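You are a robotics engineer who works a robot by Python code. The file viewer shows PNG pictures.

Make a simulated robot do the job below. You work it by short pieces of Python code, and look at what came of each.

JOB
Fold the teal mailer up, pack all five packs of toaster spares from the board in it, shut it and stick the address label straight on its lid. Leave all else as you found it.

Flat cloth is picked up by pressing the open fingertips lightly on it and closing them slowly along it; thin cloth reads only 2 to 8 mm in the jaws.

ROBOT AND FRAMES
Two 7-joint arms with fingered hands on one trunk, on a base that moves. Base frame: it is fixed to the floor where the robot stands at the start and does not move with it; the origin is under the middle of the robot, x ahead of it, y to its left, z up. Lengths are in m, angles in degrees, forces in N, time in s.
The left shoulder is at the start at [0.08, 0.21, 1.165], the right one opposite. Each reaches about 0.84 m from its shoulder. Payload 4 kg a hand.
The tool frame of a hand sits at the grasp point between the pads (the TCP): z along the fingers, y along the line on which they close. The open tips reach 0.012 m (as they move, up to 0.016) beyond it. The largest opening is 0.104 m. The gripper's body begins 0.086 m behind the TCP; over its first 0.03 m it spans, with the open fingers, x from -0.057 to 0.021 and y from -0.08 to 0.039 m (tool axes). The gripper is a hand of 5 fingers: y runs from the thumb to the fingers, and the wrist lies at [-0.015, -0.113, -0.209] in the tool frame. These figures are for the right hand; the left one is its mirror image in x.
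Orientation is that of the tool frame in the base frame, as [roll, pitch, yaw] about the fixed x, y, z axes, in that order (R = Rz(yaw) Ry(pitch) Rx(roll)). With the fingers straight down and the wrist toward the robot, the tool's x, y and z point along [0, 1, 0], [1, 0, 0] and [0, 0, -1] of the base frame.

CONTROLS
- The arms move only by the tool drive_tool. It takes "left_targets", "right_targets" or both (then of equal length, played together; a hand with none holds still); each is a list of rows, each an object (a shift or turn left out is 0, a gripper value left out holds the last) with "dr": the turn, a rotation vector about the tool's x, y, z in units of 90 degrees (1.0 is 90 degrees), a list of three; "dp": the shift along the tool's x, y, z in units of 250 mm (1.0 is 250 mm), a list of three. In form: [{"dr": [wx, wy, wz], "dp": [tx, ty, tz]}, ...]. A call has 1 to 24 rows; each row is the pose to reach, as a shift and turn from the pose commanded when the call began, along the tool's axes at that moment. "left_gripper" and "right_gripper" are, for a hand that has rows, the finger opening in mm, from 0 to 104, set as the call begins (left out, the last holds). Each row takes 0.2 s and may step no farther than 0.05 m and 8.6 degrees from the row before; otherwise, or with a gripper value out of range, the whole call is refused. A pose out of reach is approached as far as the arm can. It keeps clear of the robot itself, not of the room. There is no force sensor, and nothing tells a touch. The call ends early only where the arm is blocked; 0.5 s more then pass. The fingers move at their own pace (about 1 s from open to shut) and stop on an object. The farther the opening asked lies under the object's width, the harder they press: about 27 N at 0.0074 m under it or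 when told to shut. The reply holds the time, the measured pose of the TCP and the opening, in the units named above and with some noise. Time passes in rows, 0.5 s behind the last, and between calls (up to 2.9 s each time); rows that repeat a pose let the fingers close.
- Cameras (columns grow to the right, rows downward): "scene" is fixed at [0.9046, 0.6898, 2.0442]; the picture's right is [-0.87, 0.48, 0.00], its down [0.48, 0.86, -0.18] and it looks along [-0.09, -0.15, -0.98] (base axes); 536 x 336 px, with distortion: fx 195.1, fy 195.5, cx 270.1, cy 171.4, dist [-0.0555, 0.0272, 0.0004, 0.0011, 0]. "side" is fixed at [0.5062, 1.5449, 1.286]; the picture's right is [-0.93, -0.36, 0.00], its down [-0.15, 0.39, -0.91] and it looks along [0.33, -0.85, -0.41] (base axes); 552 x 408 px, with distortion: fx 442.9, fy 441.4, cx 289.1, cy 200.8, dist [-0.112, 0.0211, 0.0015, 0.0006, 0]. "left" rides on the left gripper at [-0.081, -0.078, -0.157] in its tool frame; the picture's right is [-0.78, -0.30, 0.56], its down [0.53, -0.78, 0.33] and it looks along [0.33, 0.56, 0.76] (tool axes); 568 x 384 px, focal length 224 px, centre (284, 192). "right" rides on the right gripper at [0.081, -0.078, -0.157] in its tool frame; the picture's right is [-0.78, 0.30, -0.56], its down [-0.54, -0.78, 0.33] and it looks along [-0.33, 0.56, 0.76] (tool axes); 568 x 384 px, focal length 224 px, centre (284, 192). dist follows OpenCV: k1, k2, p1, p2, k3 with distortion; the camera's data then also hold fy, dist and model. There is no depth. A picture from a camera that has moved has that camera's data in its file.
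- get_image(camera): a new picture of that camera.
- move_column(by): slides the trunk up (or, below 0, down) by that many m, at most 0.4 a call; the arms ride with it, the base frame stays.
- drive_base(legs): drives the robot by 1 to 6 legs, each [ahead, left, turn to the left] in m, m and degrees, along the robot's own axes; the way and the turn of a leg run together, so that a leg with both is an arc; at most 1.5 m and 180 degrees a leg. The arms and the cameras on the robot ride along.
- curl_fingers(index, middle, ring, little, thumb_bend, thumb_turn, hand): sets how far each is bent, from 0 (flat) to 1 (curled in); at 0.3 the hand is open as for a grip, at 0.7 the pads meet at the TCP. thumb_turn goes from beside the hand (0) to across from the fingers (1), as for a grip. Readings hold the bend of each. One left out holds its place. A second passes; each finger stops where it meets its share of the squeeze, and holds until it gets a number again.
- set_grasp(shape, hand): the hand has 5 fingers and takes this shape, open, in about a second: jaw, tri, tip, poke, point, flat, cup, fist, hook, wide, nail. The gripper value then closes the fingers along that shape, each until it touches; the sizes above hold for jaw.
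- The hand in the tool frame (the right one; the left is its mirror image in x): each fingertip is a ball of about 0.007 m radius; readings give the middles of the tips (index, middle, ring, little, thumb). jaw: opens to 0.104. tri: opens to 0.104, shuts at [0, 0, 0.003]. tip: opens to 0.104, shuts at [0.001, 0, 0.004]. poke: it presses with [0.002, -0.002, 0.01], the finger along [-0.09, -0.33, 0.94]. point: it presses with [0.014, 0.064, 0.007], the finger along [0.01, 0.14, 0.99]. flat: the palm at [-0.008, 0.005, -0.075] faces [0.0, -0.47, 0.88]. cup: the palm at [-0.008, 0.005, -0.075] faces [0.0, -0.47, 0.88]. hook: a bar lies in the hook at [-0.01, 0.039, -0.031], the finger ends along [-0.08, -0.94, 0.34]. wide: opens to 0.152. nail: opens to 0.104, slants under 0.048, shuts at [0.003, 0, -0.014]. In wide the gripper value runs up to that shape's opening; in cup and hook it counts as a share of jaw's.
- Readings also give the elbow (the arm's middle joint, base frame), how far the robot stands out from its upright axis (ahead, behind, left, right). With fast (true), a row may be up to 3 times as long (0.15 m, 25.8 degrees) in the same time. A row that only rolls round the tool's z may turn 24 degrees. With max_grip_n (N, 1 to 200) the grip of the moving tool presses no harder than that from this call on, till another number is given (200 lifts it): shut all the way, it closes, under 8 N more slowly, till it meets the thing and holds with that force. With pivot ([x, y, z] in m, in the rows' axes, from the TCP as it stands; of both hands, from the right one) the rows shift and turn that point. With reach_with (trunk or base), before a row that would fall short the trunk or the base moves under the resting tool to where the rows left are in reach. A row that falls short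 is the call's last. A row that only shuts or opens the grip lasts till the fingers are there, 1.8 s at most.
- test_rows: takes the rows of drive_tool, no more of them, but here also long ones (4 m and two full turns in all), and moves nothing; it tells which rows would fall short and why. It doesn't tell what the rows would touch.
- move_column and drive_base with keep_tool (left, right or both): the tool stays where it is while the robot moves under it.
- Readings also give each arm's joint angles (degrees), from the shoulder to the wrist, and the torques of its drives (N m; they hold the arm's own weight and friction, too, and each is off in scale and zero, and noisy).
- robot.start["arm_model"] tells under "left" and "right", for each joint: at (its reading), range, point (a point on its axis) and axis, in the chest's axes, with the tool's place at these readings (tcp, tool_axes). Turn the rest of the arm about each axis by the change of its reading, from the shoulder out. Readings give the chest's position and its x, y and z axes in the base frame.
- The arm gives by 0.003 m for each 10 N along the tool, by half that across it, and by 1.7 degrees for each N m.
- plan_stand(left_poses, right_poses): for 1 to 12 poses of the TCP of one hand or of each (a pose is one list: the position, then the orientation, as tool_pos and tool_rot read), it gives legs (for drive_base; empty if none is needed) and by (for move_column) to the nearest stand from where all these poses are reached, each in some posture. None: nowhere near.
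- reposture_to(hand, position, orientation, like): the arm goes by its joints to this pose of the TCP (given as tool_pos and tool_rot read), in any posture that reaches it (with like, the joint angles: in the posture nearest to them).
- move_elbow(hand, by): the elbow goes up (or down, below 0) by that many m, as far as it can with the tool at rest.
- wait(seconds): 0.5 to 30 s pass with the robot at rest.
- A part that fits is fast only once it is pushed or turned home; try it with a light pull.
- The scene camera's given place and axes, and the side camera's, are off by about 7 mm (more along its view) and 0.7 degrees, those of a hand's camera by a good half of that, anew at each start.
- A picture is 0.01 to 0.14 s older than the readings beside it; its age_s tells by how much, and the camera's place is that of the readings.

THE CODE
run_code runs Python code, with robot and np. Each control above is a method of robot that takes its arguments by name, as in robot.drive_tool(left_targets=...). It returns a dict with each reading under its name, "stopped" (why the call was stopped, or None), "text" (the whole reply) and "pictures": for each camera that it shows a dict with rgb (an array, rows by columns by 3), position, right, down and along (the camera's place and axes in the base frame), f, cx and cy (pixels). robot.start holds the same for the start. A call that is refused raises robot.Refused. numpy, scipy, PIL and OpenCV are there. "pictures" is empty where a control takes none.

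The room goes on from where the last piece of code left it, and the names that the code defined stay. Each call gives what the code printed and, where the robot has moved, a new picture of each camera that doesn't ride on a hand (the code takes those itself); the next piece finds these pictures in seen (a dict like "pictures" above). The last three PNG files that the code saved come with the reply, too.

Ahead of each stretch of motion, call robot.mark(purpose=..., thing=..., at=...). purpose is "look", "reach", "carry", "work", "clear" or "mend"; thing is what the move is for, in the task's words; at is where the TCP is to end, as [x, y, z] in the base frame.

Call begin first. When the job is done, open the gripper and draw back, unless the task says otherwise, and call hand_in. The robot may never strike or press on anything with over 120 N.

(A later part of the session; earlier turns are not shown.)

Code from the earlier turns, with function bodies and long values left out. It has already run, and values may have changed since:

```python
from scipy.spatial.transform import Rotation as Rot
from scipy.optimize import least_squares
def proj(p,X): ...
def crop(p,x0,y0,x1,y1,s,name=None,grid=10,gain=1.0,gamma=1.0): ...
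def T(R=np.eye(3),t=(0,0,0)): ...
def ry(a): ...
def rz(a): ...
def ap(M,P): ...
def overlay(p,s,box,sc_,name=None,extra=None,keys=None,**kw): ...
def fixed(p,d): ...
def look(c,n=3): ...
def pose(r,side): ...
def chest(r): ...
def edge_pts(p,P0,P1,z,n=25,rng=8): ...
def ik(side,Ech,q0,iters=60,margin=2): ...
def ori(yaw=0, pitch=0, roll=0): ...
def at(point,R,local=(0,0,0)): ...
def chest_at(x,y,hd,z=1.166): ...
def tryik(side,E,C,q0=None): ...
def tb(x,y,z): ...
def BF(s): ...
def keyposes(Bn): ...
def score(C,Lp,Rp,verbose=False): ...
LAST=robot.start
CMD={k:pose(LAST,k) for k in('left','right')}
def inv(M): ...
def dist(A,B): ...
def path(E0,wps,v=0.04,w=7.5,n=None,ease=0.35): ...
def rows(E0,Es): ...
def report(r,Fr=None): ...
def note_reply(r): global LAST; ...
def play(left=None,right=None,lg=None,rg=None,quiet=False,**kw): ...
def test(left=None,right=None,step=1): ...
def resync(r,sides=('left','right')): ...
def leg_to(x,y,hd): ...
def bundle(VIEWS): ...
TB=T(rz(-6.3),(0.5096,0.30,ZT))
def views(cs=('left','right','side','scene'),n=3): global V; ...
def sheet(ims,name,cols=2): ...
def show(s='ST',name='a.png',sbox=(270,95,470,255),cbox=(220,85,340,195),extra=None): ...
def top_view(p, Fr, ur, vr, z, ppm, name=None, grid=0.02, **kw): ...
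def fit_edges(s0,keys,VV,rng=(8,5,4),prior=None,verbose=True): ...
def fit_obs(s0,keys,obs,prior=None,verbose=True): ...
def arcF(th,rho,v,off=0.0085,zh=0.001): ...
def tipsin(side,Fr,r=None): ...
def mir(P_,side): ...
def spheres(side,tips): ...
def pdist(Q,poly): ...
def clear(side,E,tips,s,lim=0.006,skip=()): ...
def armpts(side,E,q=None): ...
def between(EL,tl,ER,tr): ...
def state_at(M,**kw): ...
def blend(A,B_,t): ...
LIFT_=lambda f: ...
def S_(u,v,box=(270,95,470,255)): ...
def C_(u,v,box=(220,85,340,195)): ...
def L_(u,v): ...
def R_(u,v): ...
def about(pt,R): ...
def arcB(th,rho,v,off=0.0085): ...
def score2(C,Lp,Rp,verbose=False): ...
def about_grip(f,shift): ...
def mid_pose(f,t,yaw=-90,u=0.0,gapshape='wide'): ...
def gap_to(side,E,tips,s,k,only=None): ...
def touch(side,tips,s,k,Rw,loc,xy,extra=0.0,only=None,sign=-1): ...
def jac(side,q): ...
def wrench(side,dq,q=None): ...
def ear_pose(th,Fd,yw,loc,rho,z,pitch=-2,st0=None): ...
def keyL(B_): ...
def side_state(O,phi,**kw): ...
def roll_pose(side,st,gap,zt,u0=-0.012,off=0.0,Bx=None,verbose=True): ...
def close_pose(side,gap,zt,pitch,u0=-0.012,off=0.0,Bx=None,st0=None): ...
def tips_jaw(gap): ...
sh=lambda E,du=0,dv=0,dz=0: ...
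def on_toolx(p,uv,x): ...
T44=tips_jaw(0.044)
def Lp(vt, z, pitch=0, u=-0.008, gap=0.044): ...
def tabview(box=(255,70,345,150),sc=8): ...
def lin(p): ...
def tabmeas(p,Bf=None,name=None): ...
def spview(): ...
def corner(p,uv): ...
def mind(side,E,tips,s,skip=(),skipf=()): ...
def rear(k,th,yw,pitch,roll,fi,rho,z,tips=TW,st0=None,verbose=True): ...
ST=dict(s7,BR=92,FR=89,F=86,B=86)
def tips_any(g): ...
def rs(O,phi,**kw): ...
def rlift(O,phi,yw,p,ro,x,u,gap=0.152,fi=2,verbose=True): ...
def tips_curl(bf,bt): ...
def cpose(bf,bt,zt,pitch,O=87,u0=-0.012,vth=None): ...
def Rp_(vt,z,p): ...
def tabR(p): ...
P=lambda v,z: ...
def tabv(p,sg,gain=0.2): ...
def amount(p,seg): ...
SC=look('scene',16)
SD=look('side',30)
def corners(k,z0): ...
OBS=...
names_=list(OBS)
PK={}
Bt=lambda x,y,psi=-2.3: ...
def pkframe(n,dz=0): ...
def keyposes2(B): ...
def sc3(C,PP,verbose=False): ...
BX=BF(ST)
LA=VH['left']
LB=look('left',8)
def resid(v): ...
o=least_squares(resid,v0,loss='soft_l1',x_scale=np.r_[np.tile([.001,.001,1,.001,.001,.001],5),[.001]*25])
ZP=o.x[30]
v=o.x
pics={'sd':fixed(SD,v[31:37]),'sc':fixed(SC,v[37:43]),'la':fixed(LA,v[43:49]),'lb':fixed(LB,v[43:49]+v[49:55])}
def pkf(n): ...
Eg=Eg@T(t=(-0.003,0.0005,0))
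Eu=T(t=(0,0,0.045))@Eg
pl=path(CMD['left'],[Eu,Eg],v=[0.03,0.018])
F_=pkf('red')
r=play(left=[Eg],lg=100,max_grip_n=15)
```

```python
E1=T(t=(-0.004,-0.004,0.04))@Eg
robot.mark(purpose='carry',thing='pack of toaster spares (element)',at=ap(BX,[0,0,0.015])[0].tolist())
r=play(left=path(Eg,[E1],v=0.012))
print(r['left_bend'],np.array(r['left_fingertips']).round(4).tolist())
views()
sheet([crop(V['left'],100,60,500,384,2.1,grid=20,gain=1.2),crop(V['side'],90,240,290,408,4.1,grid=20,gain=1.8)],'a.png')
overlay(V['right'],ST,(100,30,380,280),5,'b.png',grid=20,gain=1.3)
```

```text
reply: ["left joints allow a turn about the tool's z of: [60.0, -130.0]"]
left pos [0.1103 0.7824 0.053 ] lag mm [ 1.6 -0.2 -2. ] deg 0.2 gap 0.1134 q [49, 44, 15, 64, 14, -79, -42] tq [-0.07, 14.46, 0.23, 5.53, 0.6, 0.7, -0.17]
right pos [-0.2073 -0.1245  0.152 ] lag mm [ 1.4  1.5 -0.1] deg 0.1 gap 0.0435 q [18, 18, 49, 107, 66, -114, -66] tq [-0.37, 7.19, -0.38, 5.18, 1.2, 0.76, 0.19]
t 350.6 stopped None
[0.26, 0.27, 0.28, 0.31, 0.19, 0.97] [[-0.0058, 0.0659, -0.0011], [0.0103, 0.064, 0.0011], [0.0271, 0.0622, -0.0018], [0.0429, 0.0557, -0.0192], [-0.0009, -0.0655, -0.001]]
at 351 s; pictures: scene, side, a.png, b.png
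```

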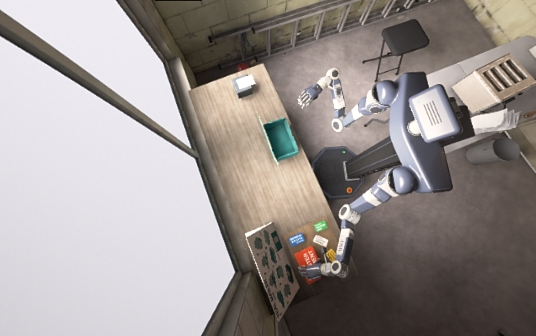

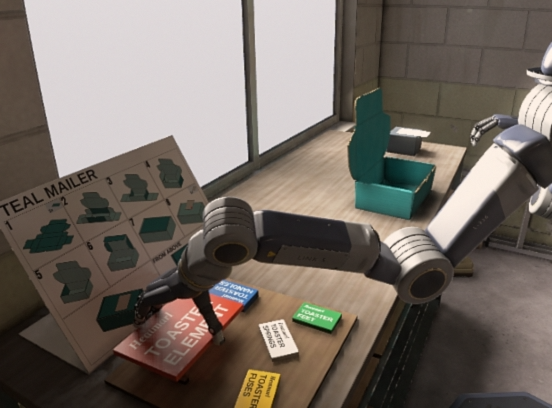

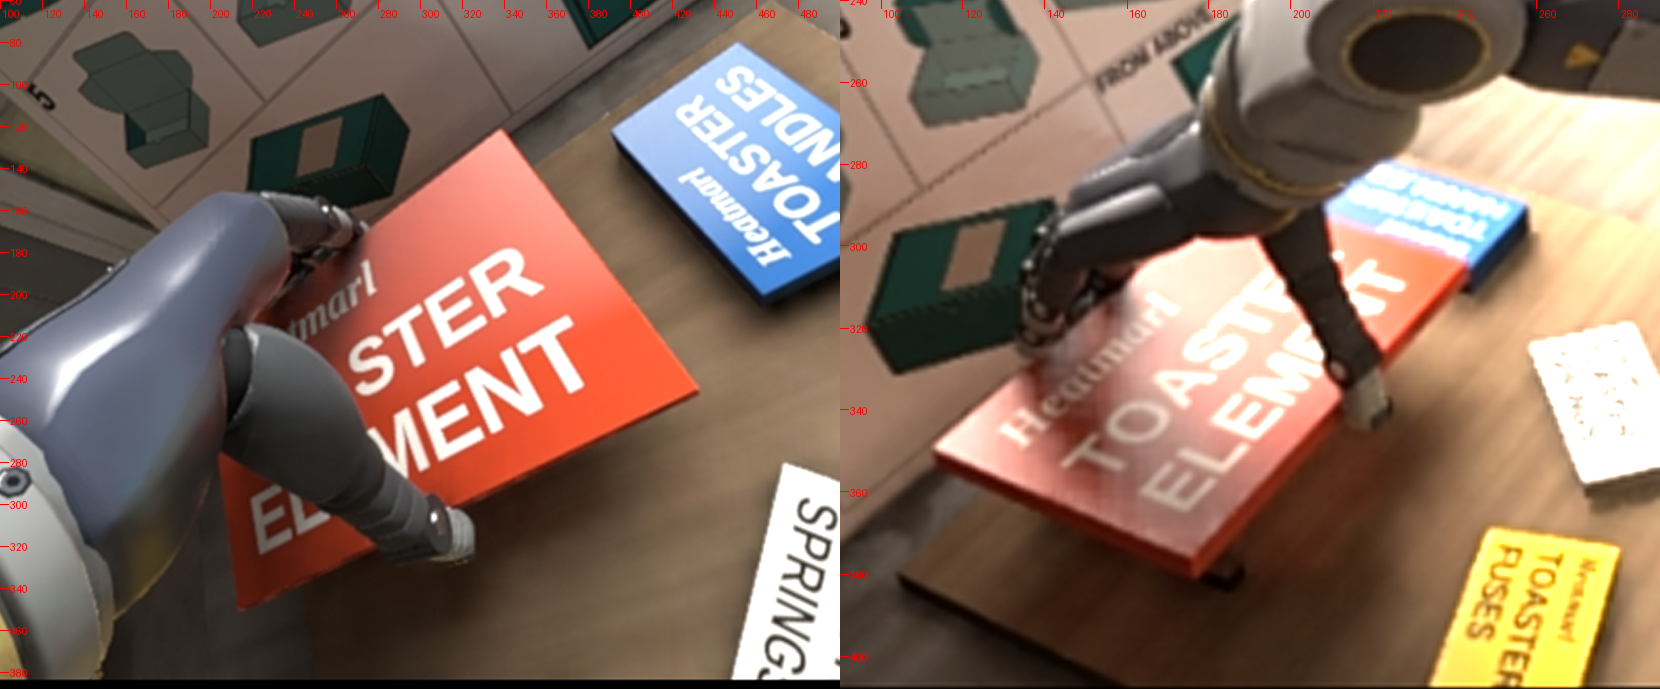

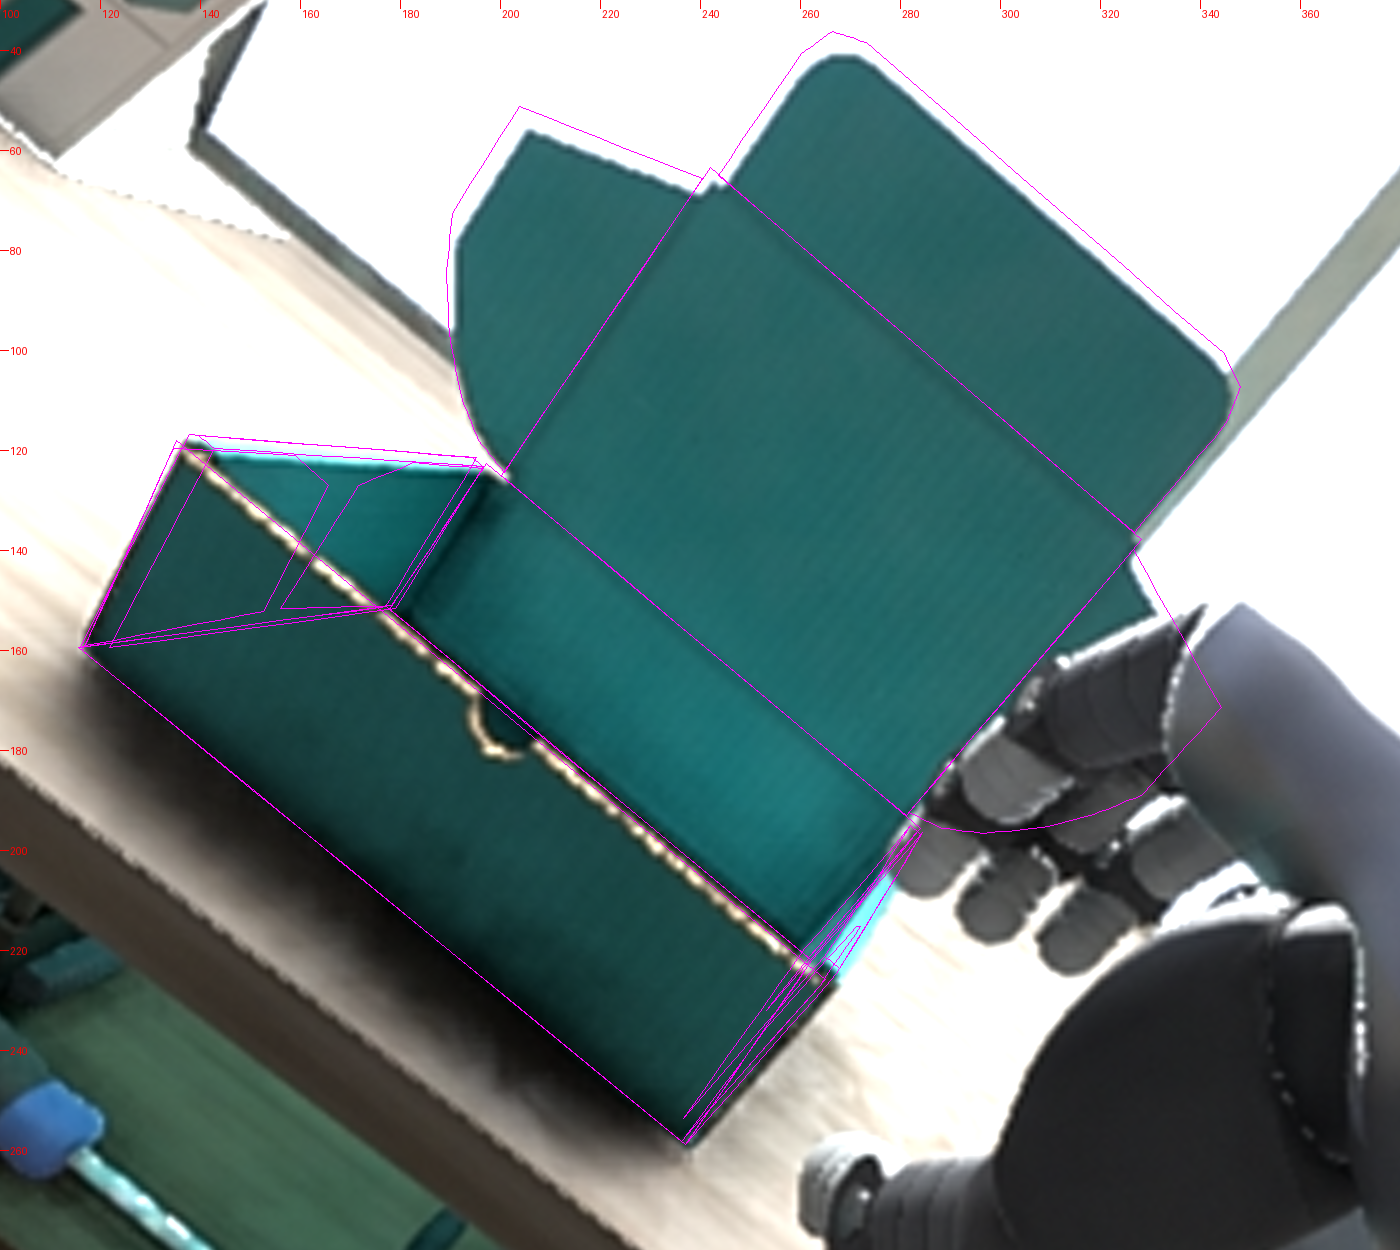

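```python
crop(V['left'],190,100,450,370,5,'a.png',grid=10,gain=1.2)
pL=V['left']; EH=pose(LAST,'left')
k=PK['red']; top=np.array([(-1,-1,0),(1,-1,0),(1,1,0),(-1,1,0)])*np.array([k[3],k[4],0])/2
H0=inv(Eg)@T(rz(k[2]),(k[0],k[1],ZP+k[5]))
pts_=[(338.3,121),(433,246.5),(213,350.5)]
def res(v):
    H=H0@T(Rot.from_rotvec(v[:3]).as_matrix(),v[3:]); uv=proj(pL,ap(EH@H,top)); out=[]
    for q in pts_:
        d=uv-np.array(q); out+=list(d[np.argmin((d**2).sum(1))]/0.5)
    return np.r_[out,v[:3]/0.05,v[3:]/0.004]
o=least_squares(res,np.zeros(6)); HR=H0@T(Rot.from_rotvec(o.x[:3]).as_matrix(),o.x[3:]); print(np.degrees(o.x[:3]).round(1),o.x[3:].round(4),o.fun[:6].round(1)); print(ap(HR,top).round(4))
```

```text
[ 0.3 -0.4  1.1] [ 0.0021 -0.003  -0.0032] [ 0.2 -0.2 -0.1  0.  -0.   0.2]
[[-0.0874  0.0651 -0.0026]
 [ 0.1     0.0615 -0.0041]
 [ 0.0976 -0.06   -0.0046]
 [-0.0897 -0.0565 -0.0032]]
at 351 s; pictures: a.png
```

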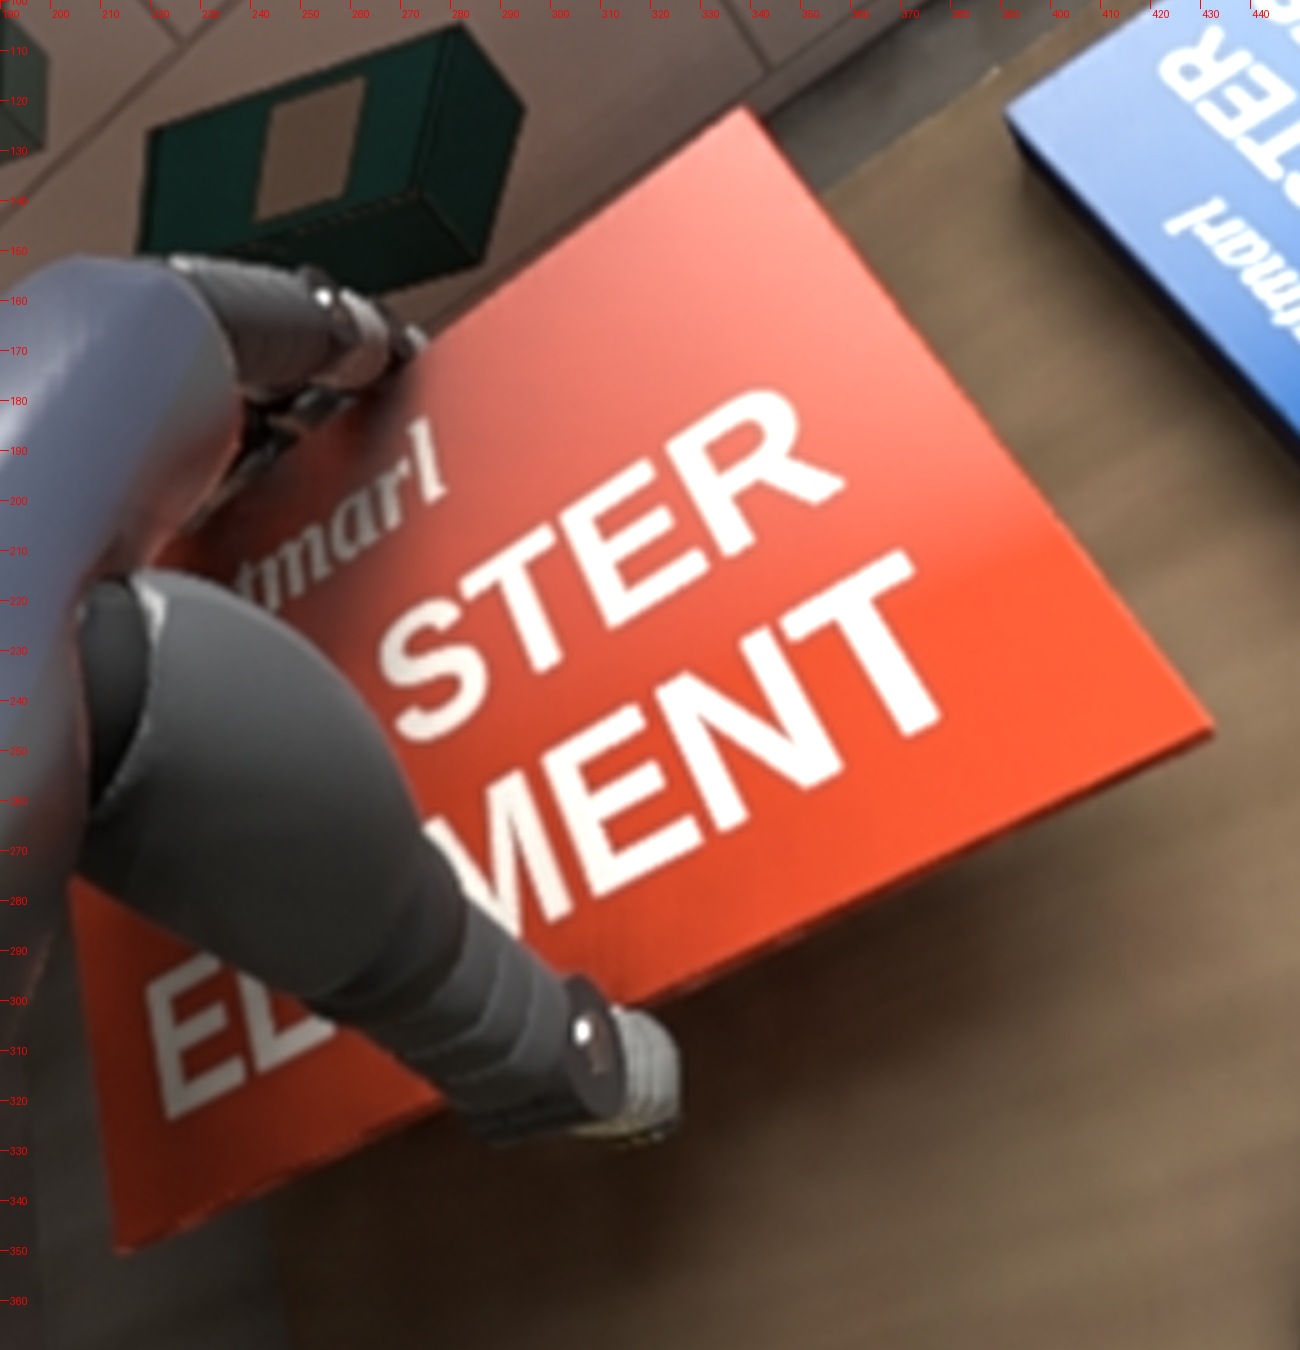

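```python
tipsL=mir(np.array(LAST['left_fingertips']),'left')
Rpl=ori(0,7)@rz(1.0)
PR_=lambda u,v,z,R=Rpl:BX@T(R,(u,v,z))
EA=TB@T(ori(0,2),(0.205,0.66,0.115)); EB=PR_(-0.035,0.27,0.135,ori(0,6)); EC=PR_(-0.016,0.08,0.122); ED=PR_(-0.003,-0.005,0.108)
pl=path(CMD['left'],[EA,EB,EC,ED],v=[0.04,0.047,0.045,0.03]); print(len(pl)); test(left=pl)
for E in pl[-9:]:
    c=ap(inv(BX)@E@HR,top-[0,0,0.010]); print(ap(inv(BX),E[:3,3])[0].round(3),'pack low z %.3f umax %.3f'%(c[:,2].min(),c[:,0].max()),clear('left',E,tipsL,ST,0.02))
Eplace=PR_(0.001,-0.005,0.0185)
print(ap(inv(BX)@Eplace@HR,top-[0,0,0.010]).round(4),clear('left',Eplace,tipsL,ST,0.008))
print(between(Eplace,tipsL,CMD['right'],T44),between(ED,tipsL,CMD['right'],T44))
```

```text
23
left every row is in reach
left fingertips at the last pose, as now bent (base frame): [[0.702, 0.318, 0.877], [0.703, 0.335, 0.875], [0.704, 0.351, 0.877], [0.698, 0.368, 0.894], [0.574, 0.344, 0.861]]
[-0.032  0.23   0.134] pack low z 0.121 umax 0.033 
[-0.028  0.185  0.132] pack low z 0.118 umax 0.037 
[-0.024  0.143  0.128] pack low z 0.115 umax 0.041 
[-0.019  0.105  0.125] pack low z 0.111 umax 0.045 
[-0.015  0.074  0.121] pack low z 0.108 umax 0.049 
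[-0.011  0.049  0.118] pack low z 0.104 umax 0.053 
[-0.008  0.027  0.115] pack low z 0.101 umax 0.056 F/thumbT:20 Lid/indexT:20
[-0.005  0.009  0.111] pack low z 0.097 umax 0.059 Lid/indexT:17 F/thumbT:17 Lid/middleT:18 Lid/middle2:20 Lid/ringT:20
[-0.003 -0.005  0.108] pack low z 0.094 umax 0.061 Lid/indexT:14 Lid/middleT:15 F/thumbT:16 Lid/middle2:17 Lid/ringT:17 Lid/index2:18
[[ 0.065  -0.0934  0.0189]
 [ 0.0645  0.0939  0.0203]
 [-0.0563  0.0938  0.0061]
 [-0.0558 -0.0936  0.0047]] base/thumbT:1 table/thumbT:4 B/indexT:4 F/thumbT:4 B/middleT:5 B/middle2:7 B/ringT:7
L camera - R indexT 51 mm L camera - R middle1 63 mm
at 351 s; pictures: scene, side
```

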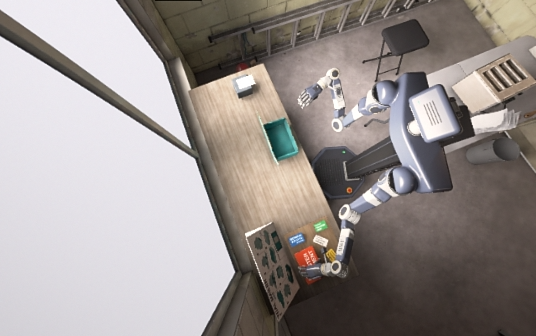

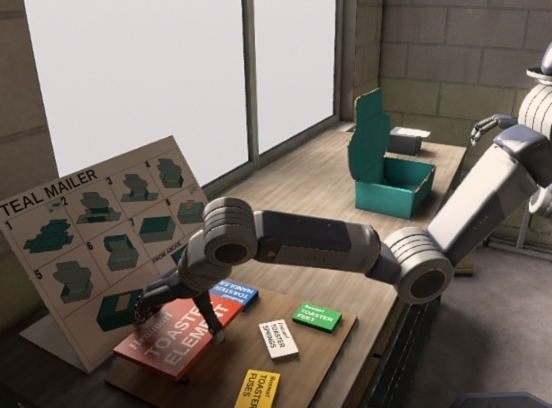

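```python
r=play(left=pl)
print(r['left_bend'],np.array(r['left_fingertips']).round(4).tolist())
views()
ex=ap(pose(r,'left')@HR,top)
show(ST,'a.png',(330,75,510,255),(240,85,350,195),extra=ex)
overlay(V['left'],ST,(180,60,520,384),4.5,'b.png',grid=20,gain=1.4,keys=['F','B','SL','SR','base','Lid'],extra=ex)
```

```text
reply: ["left joints allow a turn about the tool's z of: [130.0, -30.0]"]
left pos [-0.0034 -0.0079  0.1085] lag mm [-0.4 -2.9  0.5] deg 0.2 gap 0.1136 q [-40, 58, -20, 50, -24, -88, 66] tq [-0.13, 15.12, 0.83, 5.56, -1.12, 0.35, -0.14]
right pos [-0.2078 -0.1263  0.1507] lag mm [ 0.9 -0.3 -1.4] deg 0.3 gap 0.0435 q [18, 18, 49, 107, 66, -113, -66] tq [-0.47, 7.02, -0.32, 5.4, 1.24, 0.72, 0.21]
t 355.7 stopped None
[0.27, 0.28, 0.28, 0.31, 0.17, 0.97] [[-0.0063, 0.0652, -0.0007], [0.0112, 0.0624, 0.001], [0.0285, 0.0616, -0.0008], [0.0429, 0.0557, -0.0192], [0.0001, -0.0654, -0.0016]]
at 356 s; pictures: scene, side, a.png, b.png
```

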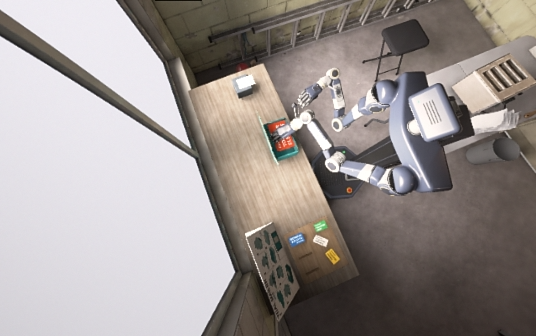

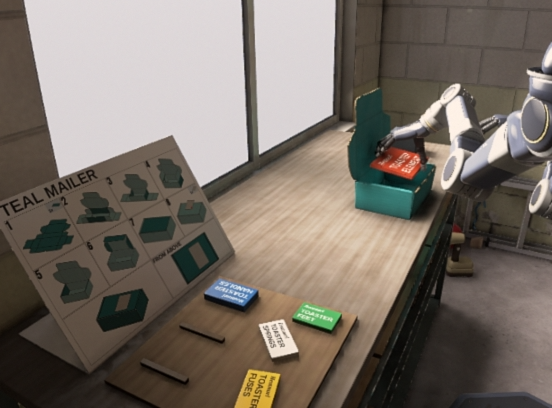

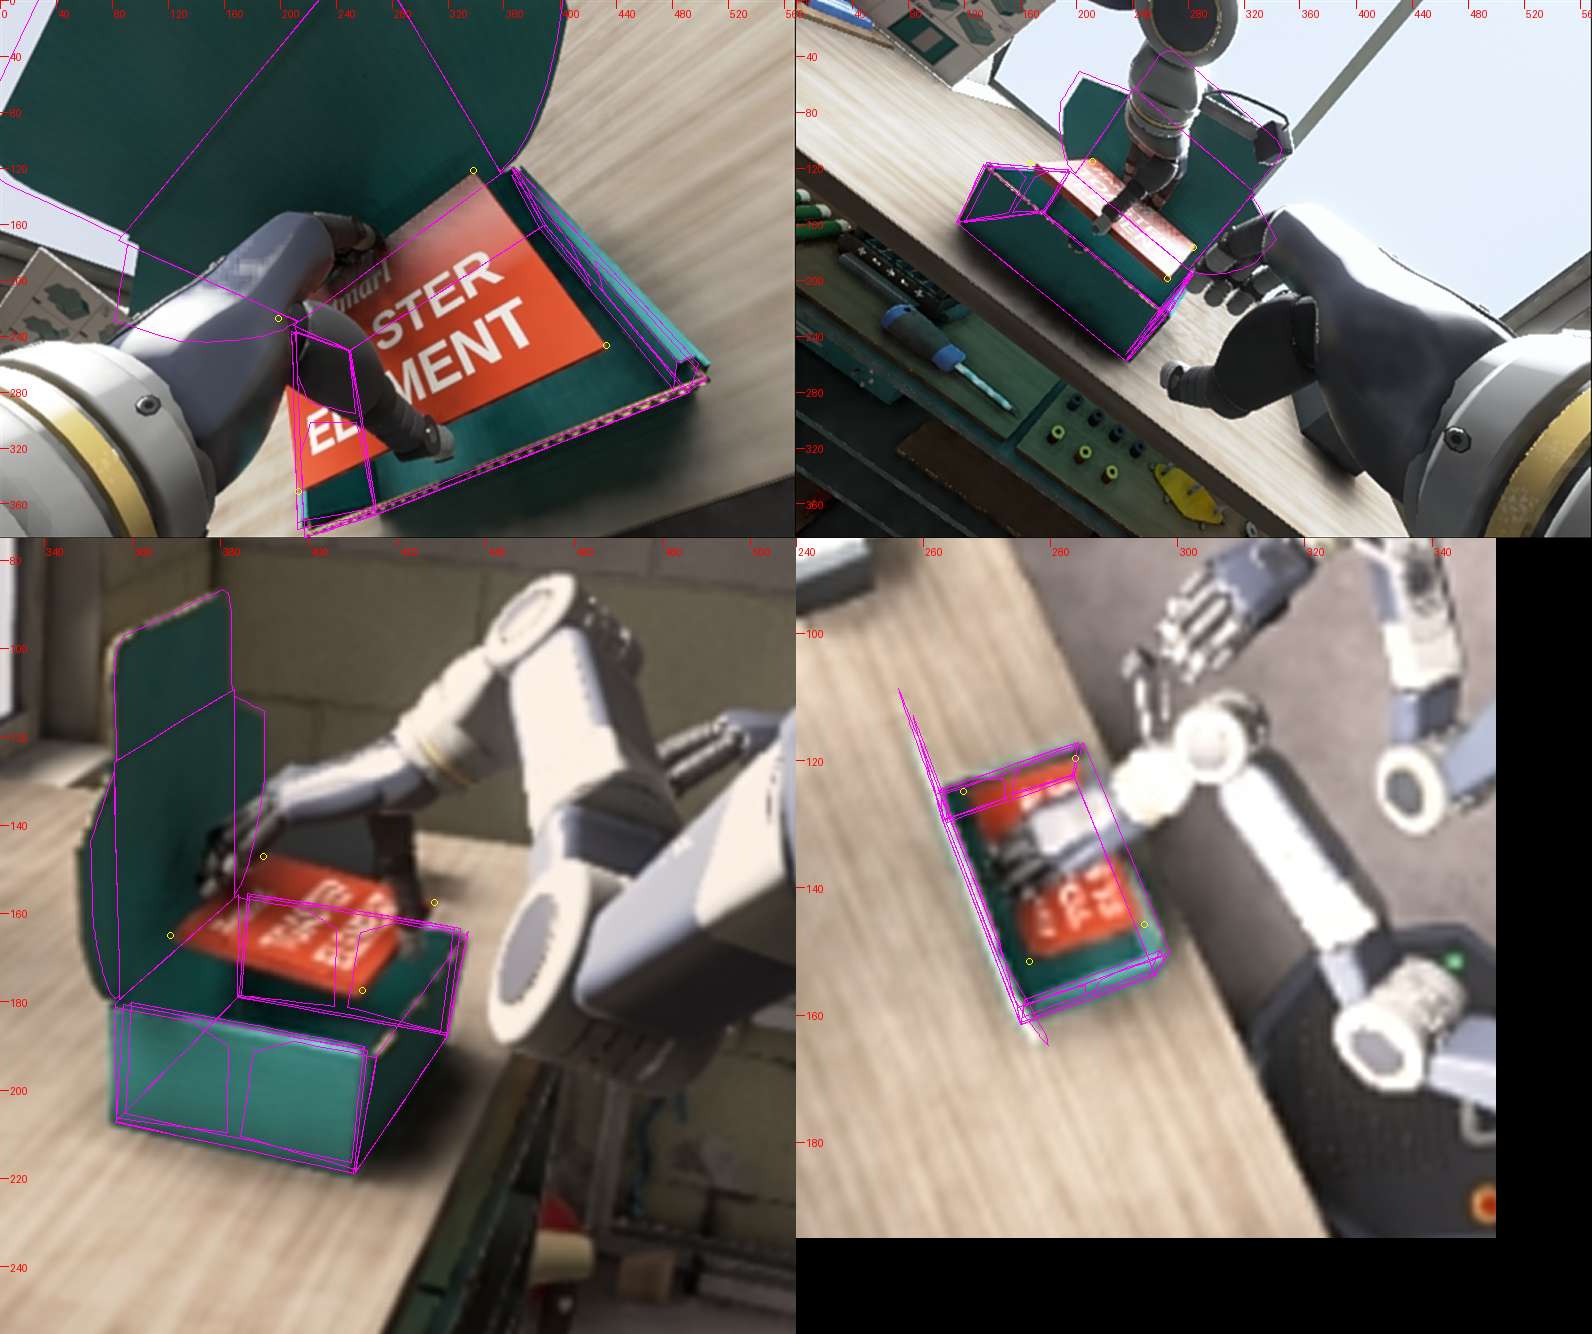

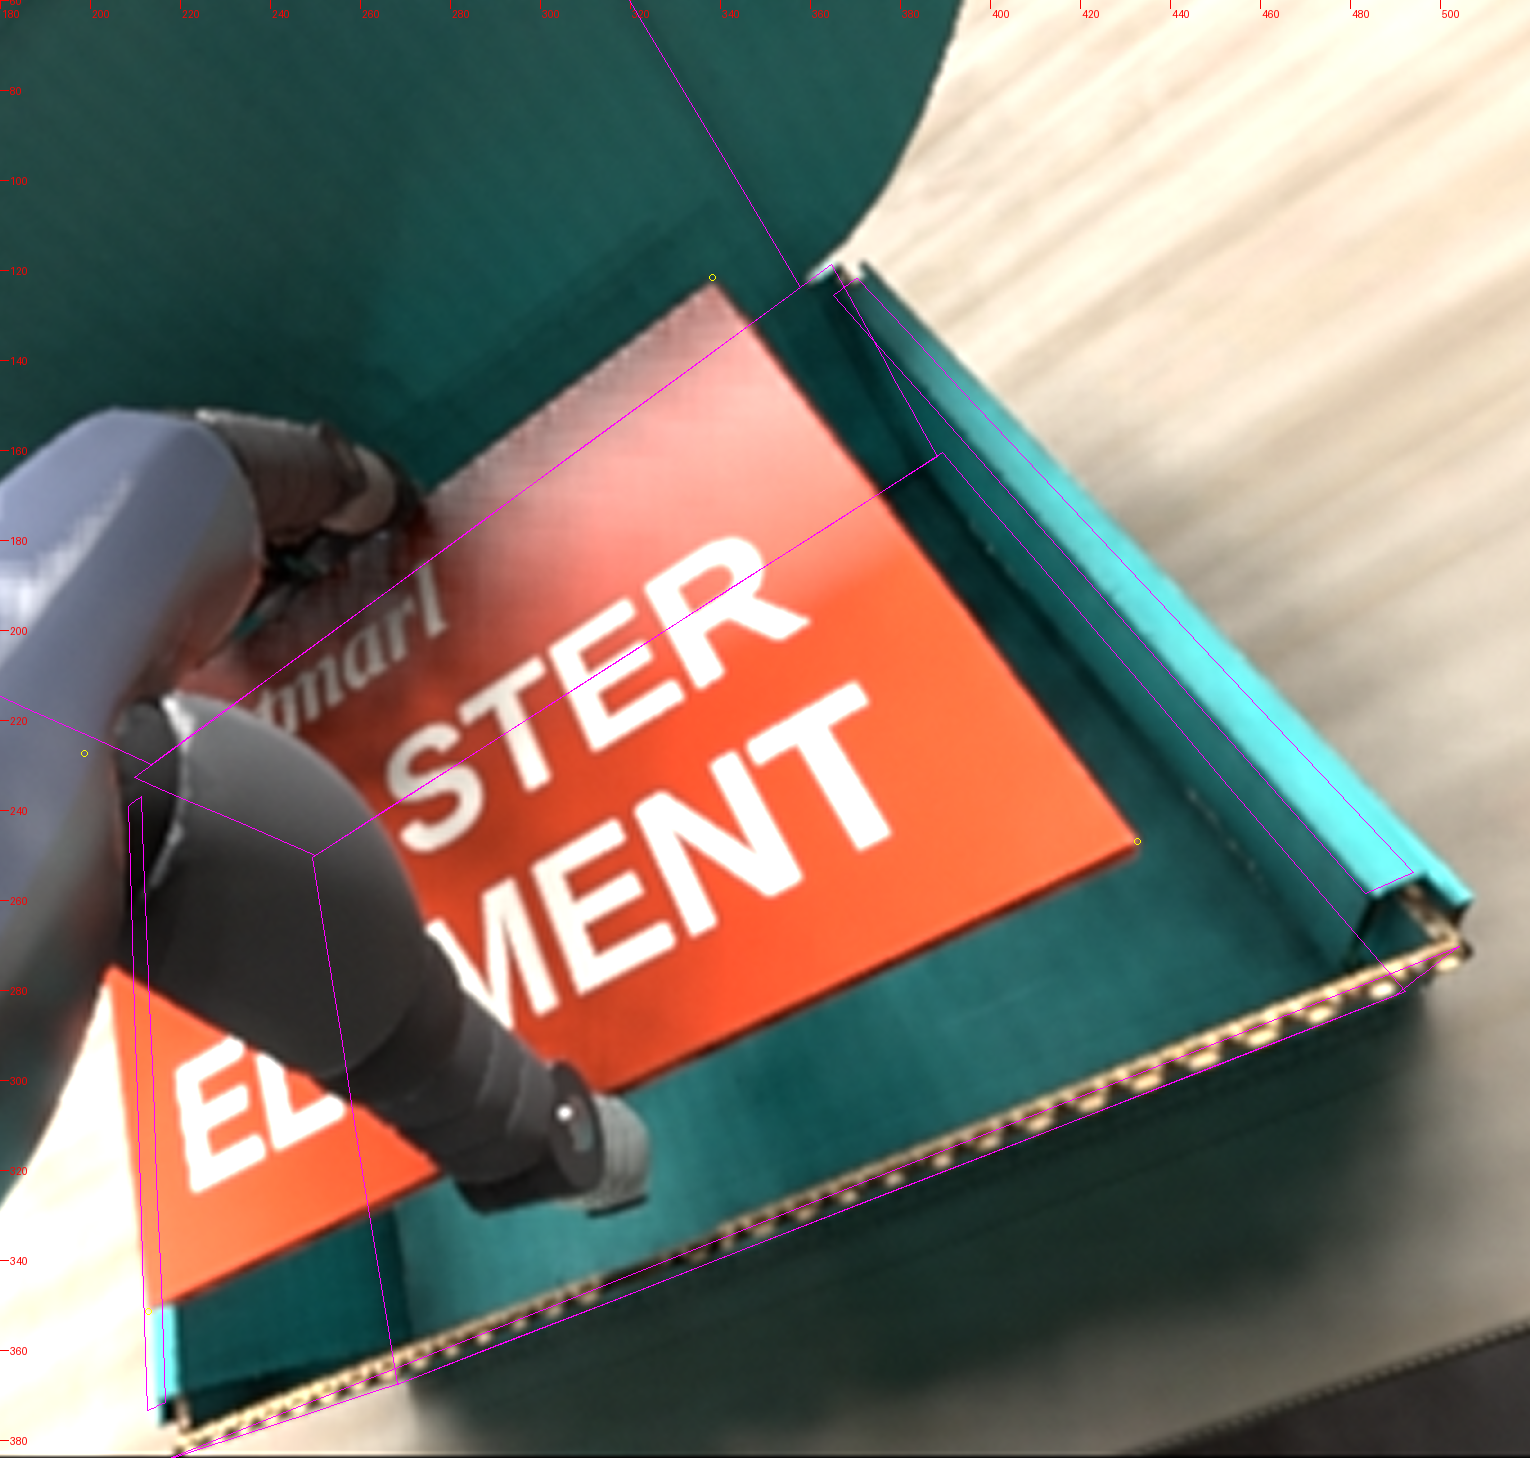

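```python
Eplace=PR_(0.0012,-0.0055,0.0165)
pl=path(CMD['left'],[PR_(0.0005,-0.0055,0.05),Eplace],v=[0.022,0.012])
r=play(left=pl)
print(r['left_bend'],tipsin('left',BX).round(4).tolist())
views()
ex=ap(pose(r,'left')@HR,top)
sheet([overlay(V['left'],ST,(140,20,568,384),2.0,grid=20,gain=1.4,keys=['F','B','SL','SR','base','Lid'],extra=ex),overlay(V['right'],ST,(100,60,330,280),3.3,grid=20,gain=1.3,keys=['F','B','SL','SR'])],'a.png')
```

```text
reply: ["left joints allow a turn about the tool's z of: [120.0, -20.0]"]
left pos [ 0.0003 -0.0063  0.0169] lag mm [-0.9 -0.8  0.4] deg 0.1 gap 0.1143 q [-41, 53, -21, 40, -26, -76, 74] tq [-0.54, 15.22, 1.08, 5.74, -1.09, 0.3, -0.09]
right pos [-0.2078 -0.1261  0.1508] lag mm [ 0.9 -0.1 -1.3] deg 0.3 gap 0.0435 q [18, 18, 49, 107, 66, -114, -66] tq [-0.39, 7.17, -0.49, 5.2, 1.2, 0.76, 0.17]
t 358.3 stopped None
[0.27, 0.28, 0.29, 0.31, 0.16, 0.97] [[0.0649, -0.0138, 0.0254], [0.0626, 0.0038, 0.0234], [0.0619, 0.0211, 0.0251], [0.054, 0.0356, 0.0427], [-0.0648, -0.0051, 0.0106]]
at 358 s; pictures: scene, side, a.png
```

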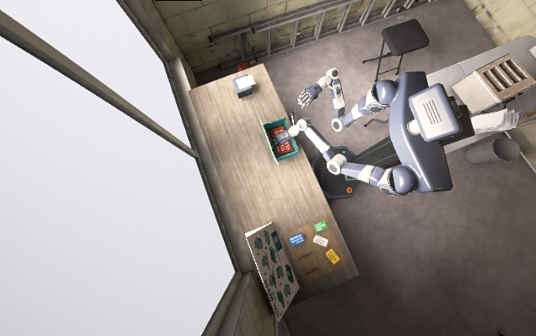

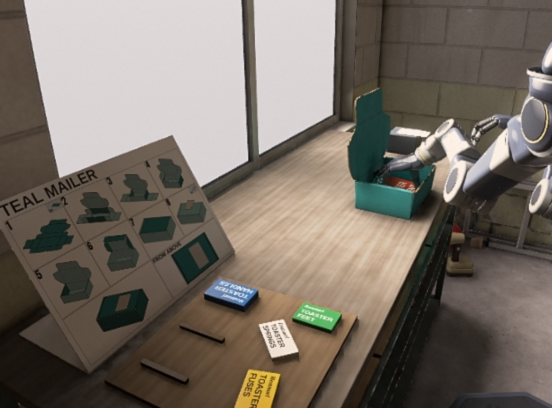

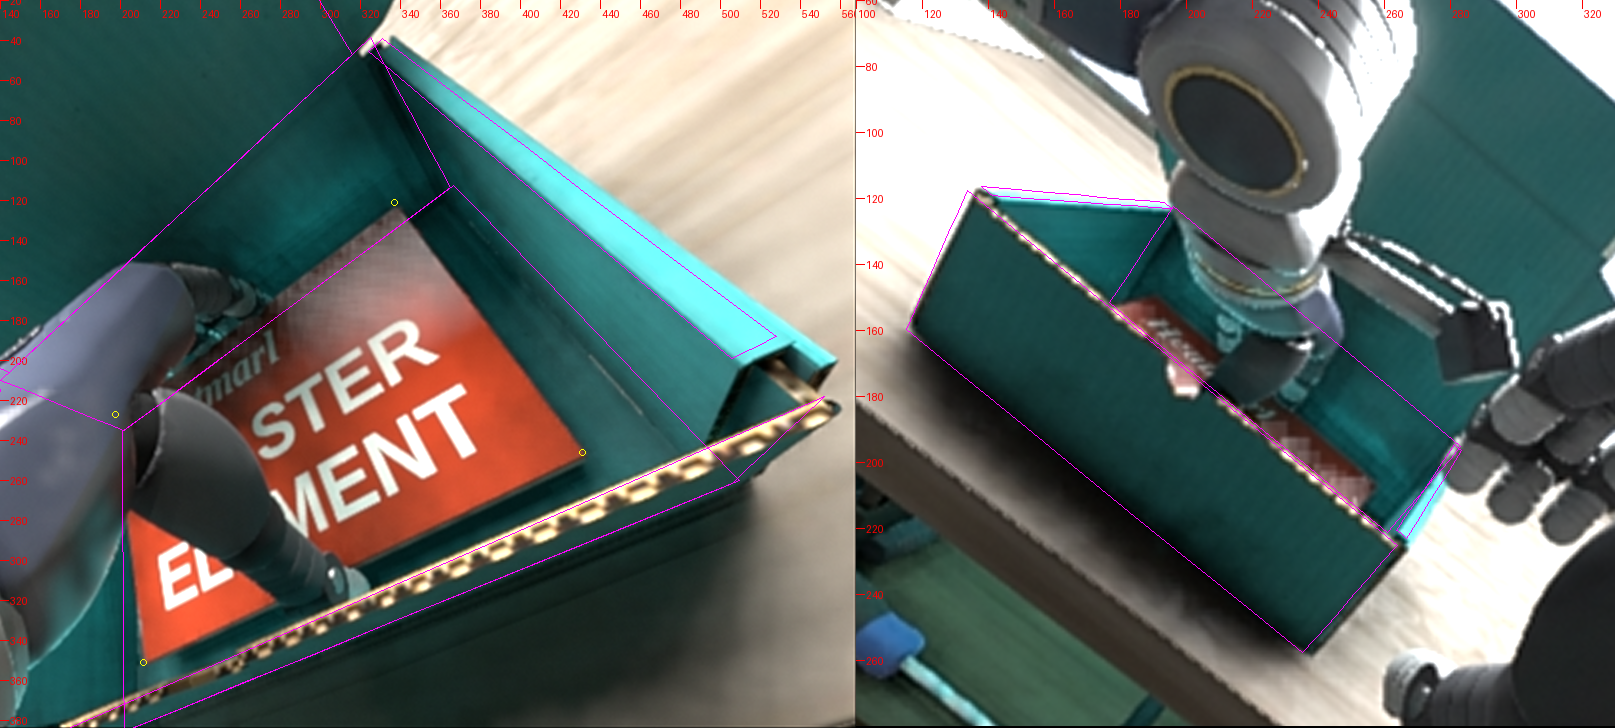

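```python
Eo=PR_(-0.001,-0.0055,0.11)
robot.mark(purpose='clear',thing='pack of toaster spares (element)',at=Eo[:3,3].tolist())
r=play(left=[Eplace],lg=124)
print(r['left_bend'],tipsin('left',BX).round(4).tolist())
views(('left','right'))
sheet([overlay(V['left'],ST,(140,20,568,384),2.0,grid=20,gain=1.4,keys=['F','B','SL','SR','base','Lid'],extra=ex),overlay(V['right'],ST,(100,60,330,280),3.3,grid=20,gain=1.3,keys=['F','B','SL','SR'])],'a.png')
```

```text
reply: ["left joints allow a turn about the tool's z of: [120.0, -20.0]"]
left pos [ 0.0002 -0.0064  0.0167] lag mm [-1.  -0.9  0.2] deg 0.1 gap 0.1263 q [-41, 53, -21, 40, -26, -76, 74] tq [-0.53, 14.95, 0.95, 5.69, -1.09, 0.26, -0.07]
right pos [-0.2078 -0.1262  0.1507] lag mm [ 0.9 -0.2 -1.4] deg 0.3 gap 0.0435 q [18, 18, 49, 107, 66, -114, -66] tq [-0.27, 7.23, -0.47, 5.17, 1.2, 0.77, 0.17]
t 359.8 stopped None
[0.25, 0.26, 0.25, 0.24, 0.01, 1.0] [[0.0669, -0.0141, 0.0274], [0.0653, 0.0033, 0.027], [0.068, 0.0205, 0.0284], [0.0605, 0.0348, 0.0456], [-0.0683, -0.0053, 0.0121]]
at 360 s; pictures: scene, side, a.png
```

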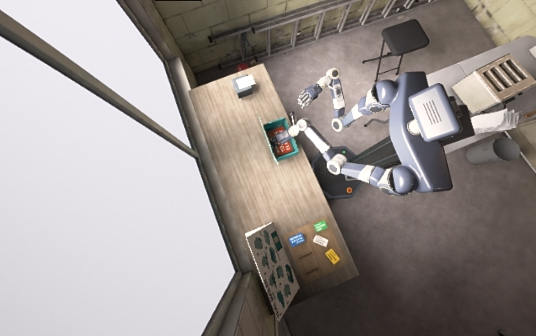

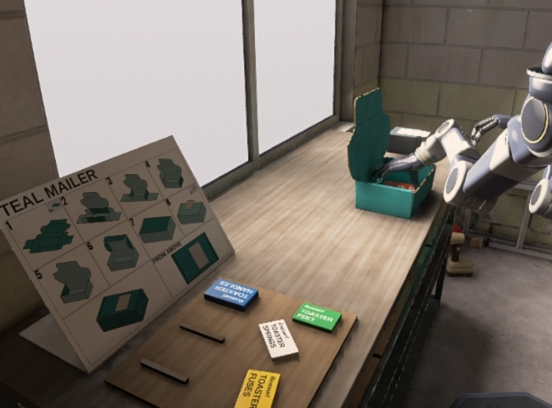

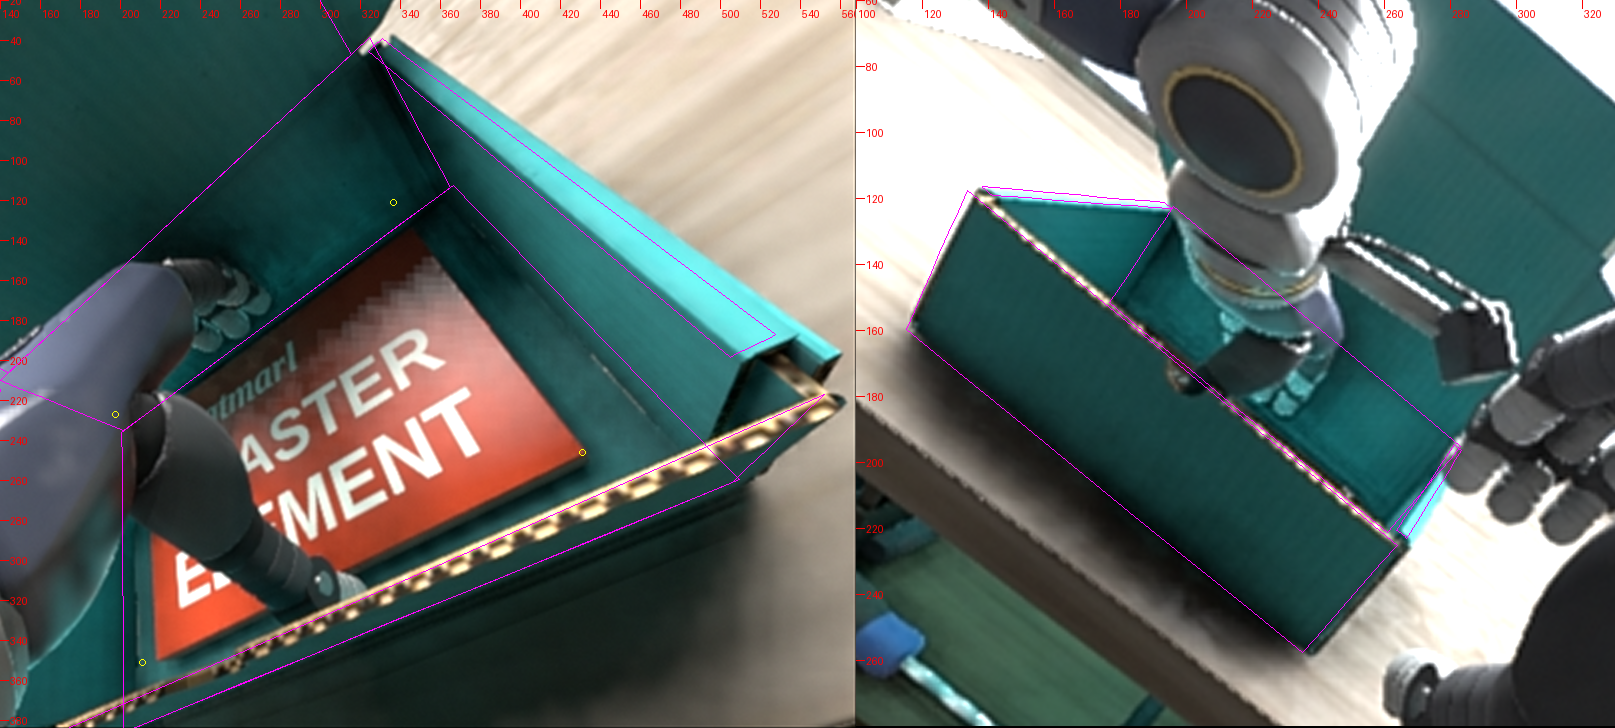

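```python
ZP=0.7671
def grip_pose(n,yw,dz=0.012): return pkf(n)@T(ori(yw),(0,0,ZP+dz))@T(t=(-0.004,0.0005,0))
Eg=grip_pose('blue',0); Eh=T(t=(-0.006,-0.012,0.05))@Eg
W=[PR_(0.000,-0.0055,0.05),PR_(-0.008,0.005,0.115),PR_(-0.03,0.14,0.135,ori(0,5)),TB@T(ori(1,1),(0.20,0.50,0.115)),Eh]
pl=path(CMD['left'],W,v=[0.02,0.035,0.047,0.047,0.042]); print(len(pl))
tw=tips_any(0.124)
for E in pl[:12]: print(ap(inv(BX),E[:3,3])[0].round(3),clear('left',E,tw,ST,0.012))
test(left=pl)
```

```text
24
[ 0.001 -0.006  0.025] F/thumbT:0 B/ringT:1 B/middleT:1 B/indexT:2 B/middle2:3 F/thumb:4 B/ring2:5
[ 0.001 -0.006  0.036] F/thumbT:1 B/ringT:2 B/middleT:2 B/indexT:3 F/thumb:4 B/middle2:5 B/ring2:6
[-0.    -0.005  0.051] F/thumbT:1 B/ringT:4 B/middleT:4 F/thumb:4 B/indexT:5 B/middle2:6 B/ring2:8
[-0.002 -0.004  0.075] F/thumbT:0 F/thumb:4 Lid/ringT:8 Lid/middleT:8 B/middleT:8 Lid/indexT:9 B/ringT:9
[-0.006  0.001  0.104] F/thumbT:10
[-0.009  0.01   0.118] 
[-0.014  0.039  0.126] 
[-0.021  0.084  0.132] 
[-0.028  0.13   0.135] 
[-0.032  0.168  0.135] 
[-0.029  0.208  0.134] 
[-0.02   0.248  0.132] 
left every row is in reach
left fingertips at the last pose, as now bent (base frame): [[0.924, 0.916, 0.831], [0.924, 0.933, 0.83], [0.927, 0.95, 0.832], [0.922, 0.964, 0.85], [0.789, 0.933, 0.832]]
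at 360 s; pictures: scene, side
```

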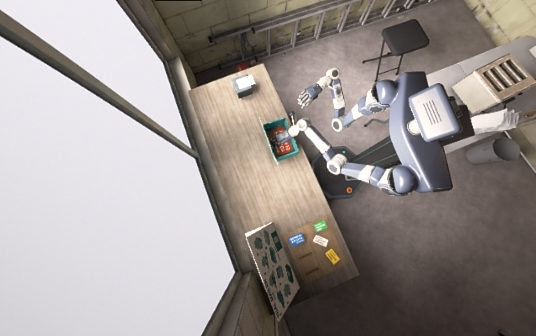

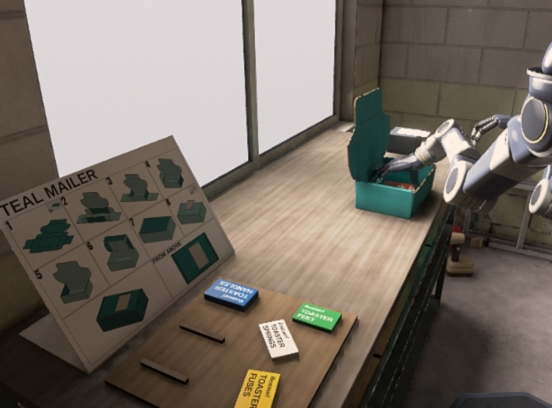

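```python
W=[PR_(0.0022,-0.0055,0.05),PR_(0.001,-0.002,0.105),PR_(-0.025,0.12,0.135,ori(0,5)),TB@T(ori(1,1),(0.20,0.50,0.115)),Eh]
pl=path(CMD['left'],W,v=[0.02,0.035,0.047,0.048,0.045]); print(len(pl))
for E in pl[:10]: print(clear('left',E,tw,ST,0.008),end=' | ')
robot.mark(purpose='reach',thing='pack of toaster spares (handles)',at=Eg[:3,3].tolist())
r=play(left=pl)
views()
ex=np.vstack([corners(PK[n],ZP)[:4] for n in PK if n!='red'])
sheet([overlay(V['left'],None,(150,60,568,384),2.0,grid=20,gain=1.2,extra=ex),overlay(V['scene'],ST,(250,105,310,170),10,grid=20),overlay(V['right'],ST,(100,30,380,280),2.9,grid=20,gain=1.3)],'a.png')
```

```text
22
B/ringT:0 B/middleT:0 F/thumbT:1 B/indexT:1 B/middle2:3 B/ring2:4 F/thumb:5 | B/ringT:1 B/middleT:1 B/indexT:2 F/thumbT:2 B/middle2:3 B/ring2:5 F/thumb:6 | B/ringT:2 B/middleT:2 B/indexT:3 F/thumbT:3 B/middle2:4 B/ring2:6 Lid/middle2:7 | Lid/ringT:4 Lid/middleT:5 F/thumbT:5 Lid/indexT:5 Lid/middle2:7 | Lid/ringT:7 Lid/middleT:7 |  |  |  |  |  | reply: ["left joints allow a turn about the tool's z of: [110.0, -150.0]"]
left pos [0.1285 0.612  0.0674] lag mm [ 1.3 -1.6 -1.2] deg 0.2 gap 0.1236 q [31, 33, 7, 85, 7, -82, -17] tq [-0.61, 10.85, 0.48, 5.34, 0.15, 0.74, -0.11]
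right pos [-0.2072 -0.1254  0.1513] lag mm [ 1.5  0.6 -0.8] deg 0.2 gap 0.0435 q [18, 18, 49, 107, 66, -114, -66] tq [-0.22, 7.13, -0.41, 5.34, 1.21, 0.77, 0.19]
t 365.3 stopped None
at 365 s; pictures: scene, side, a.png
```

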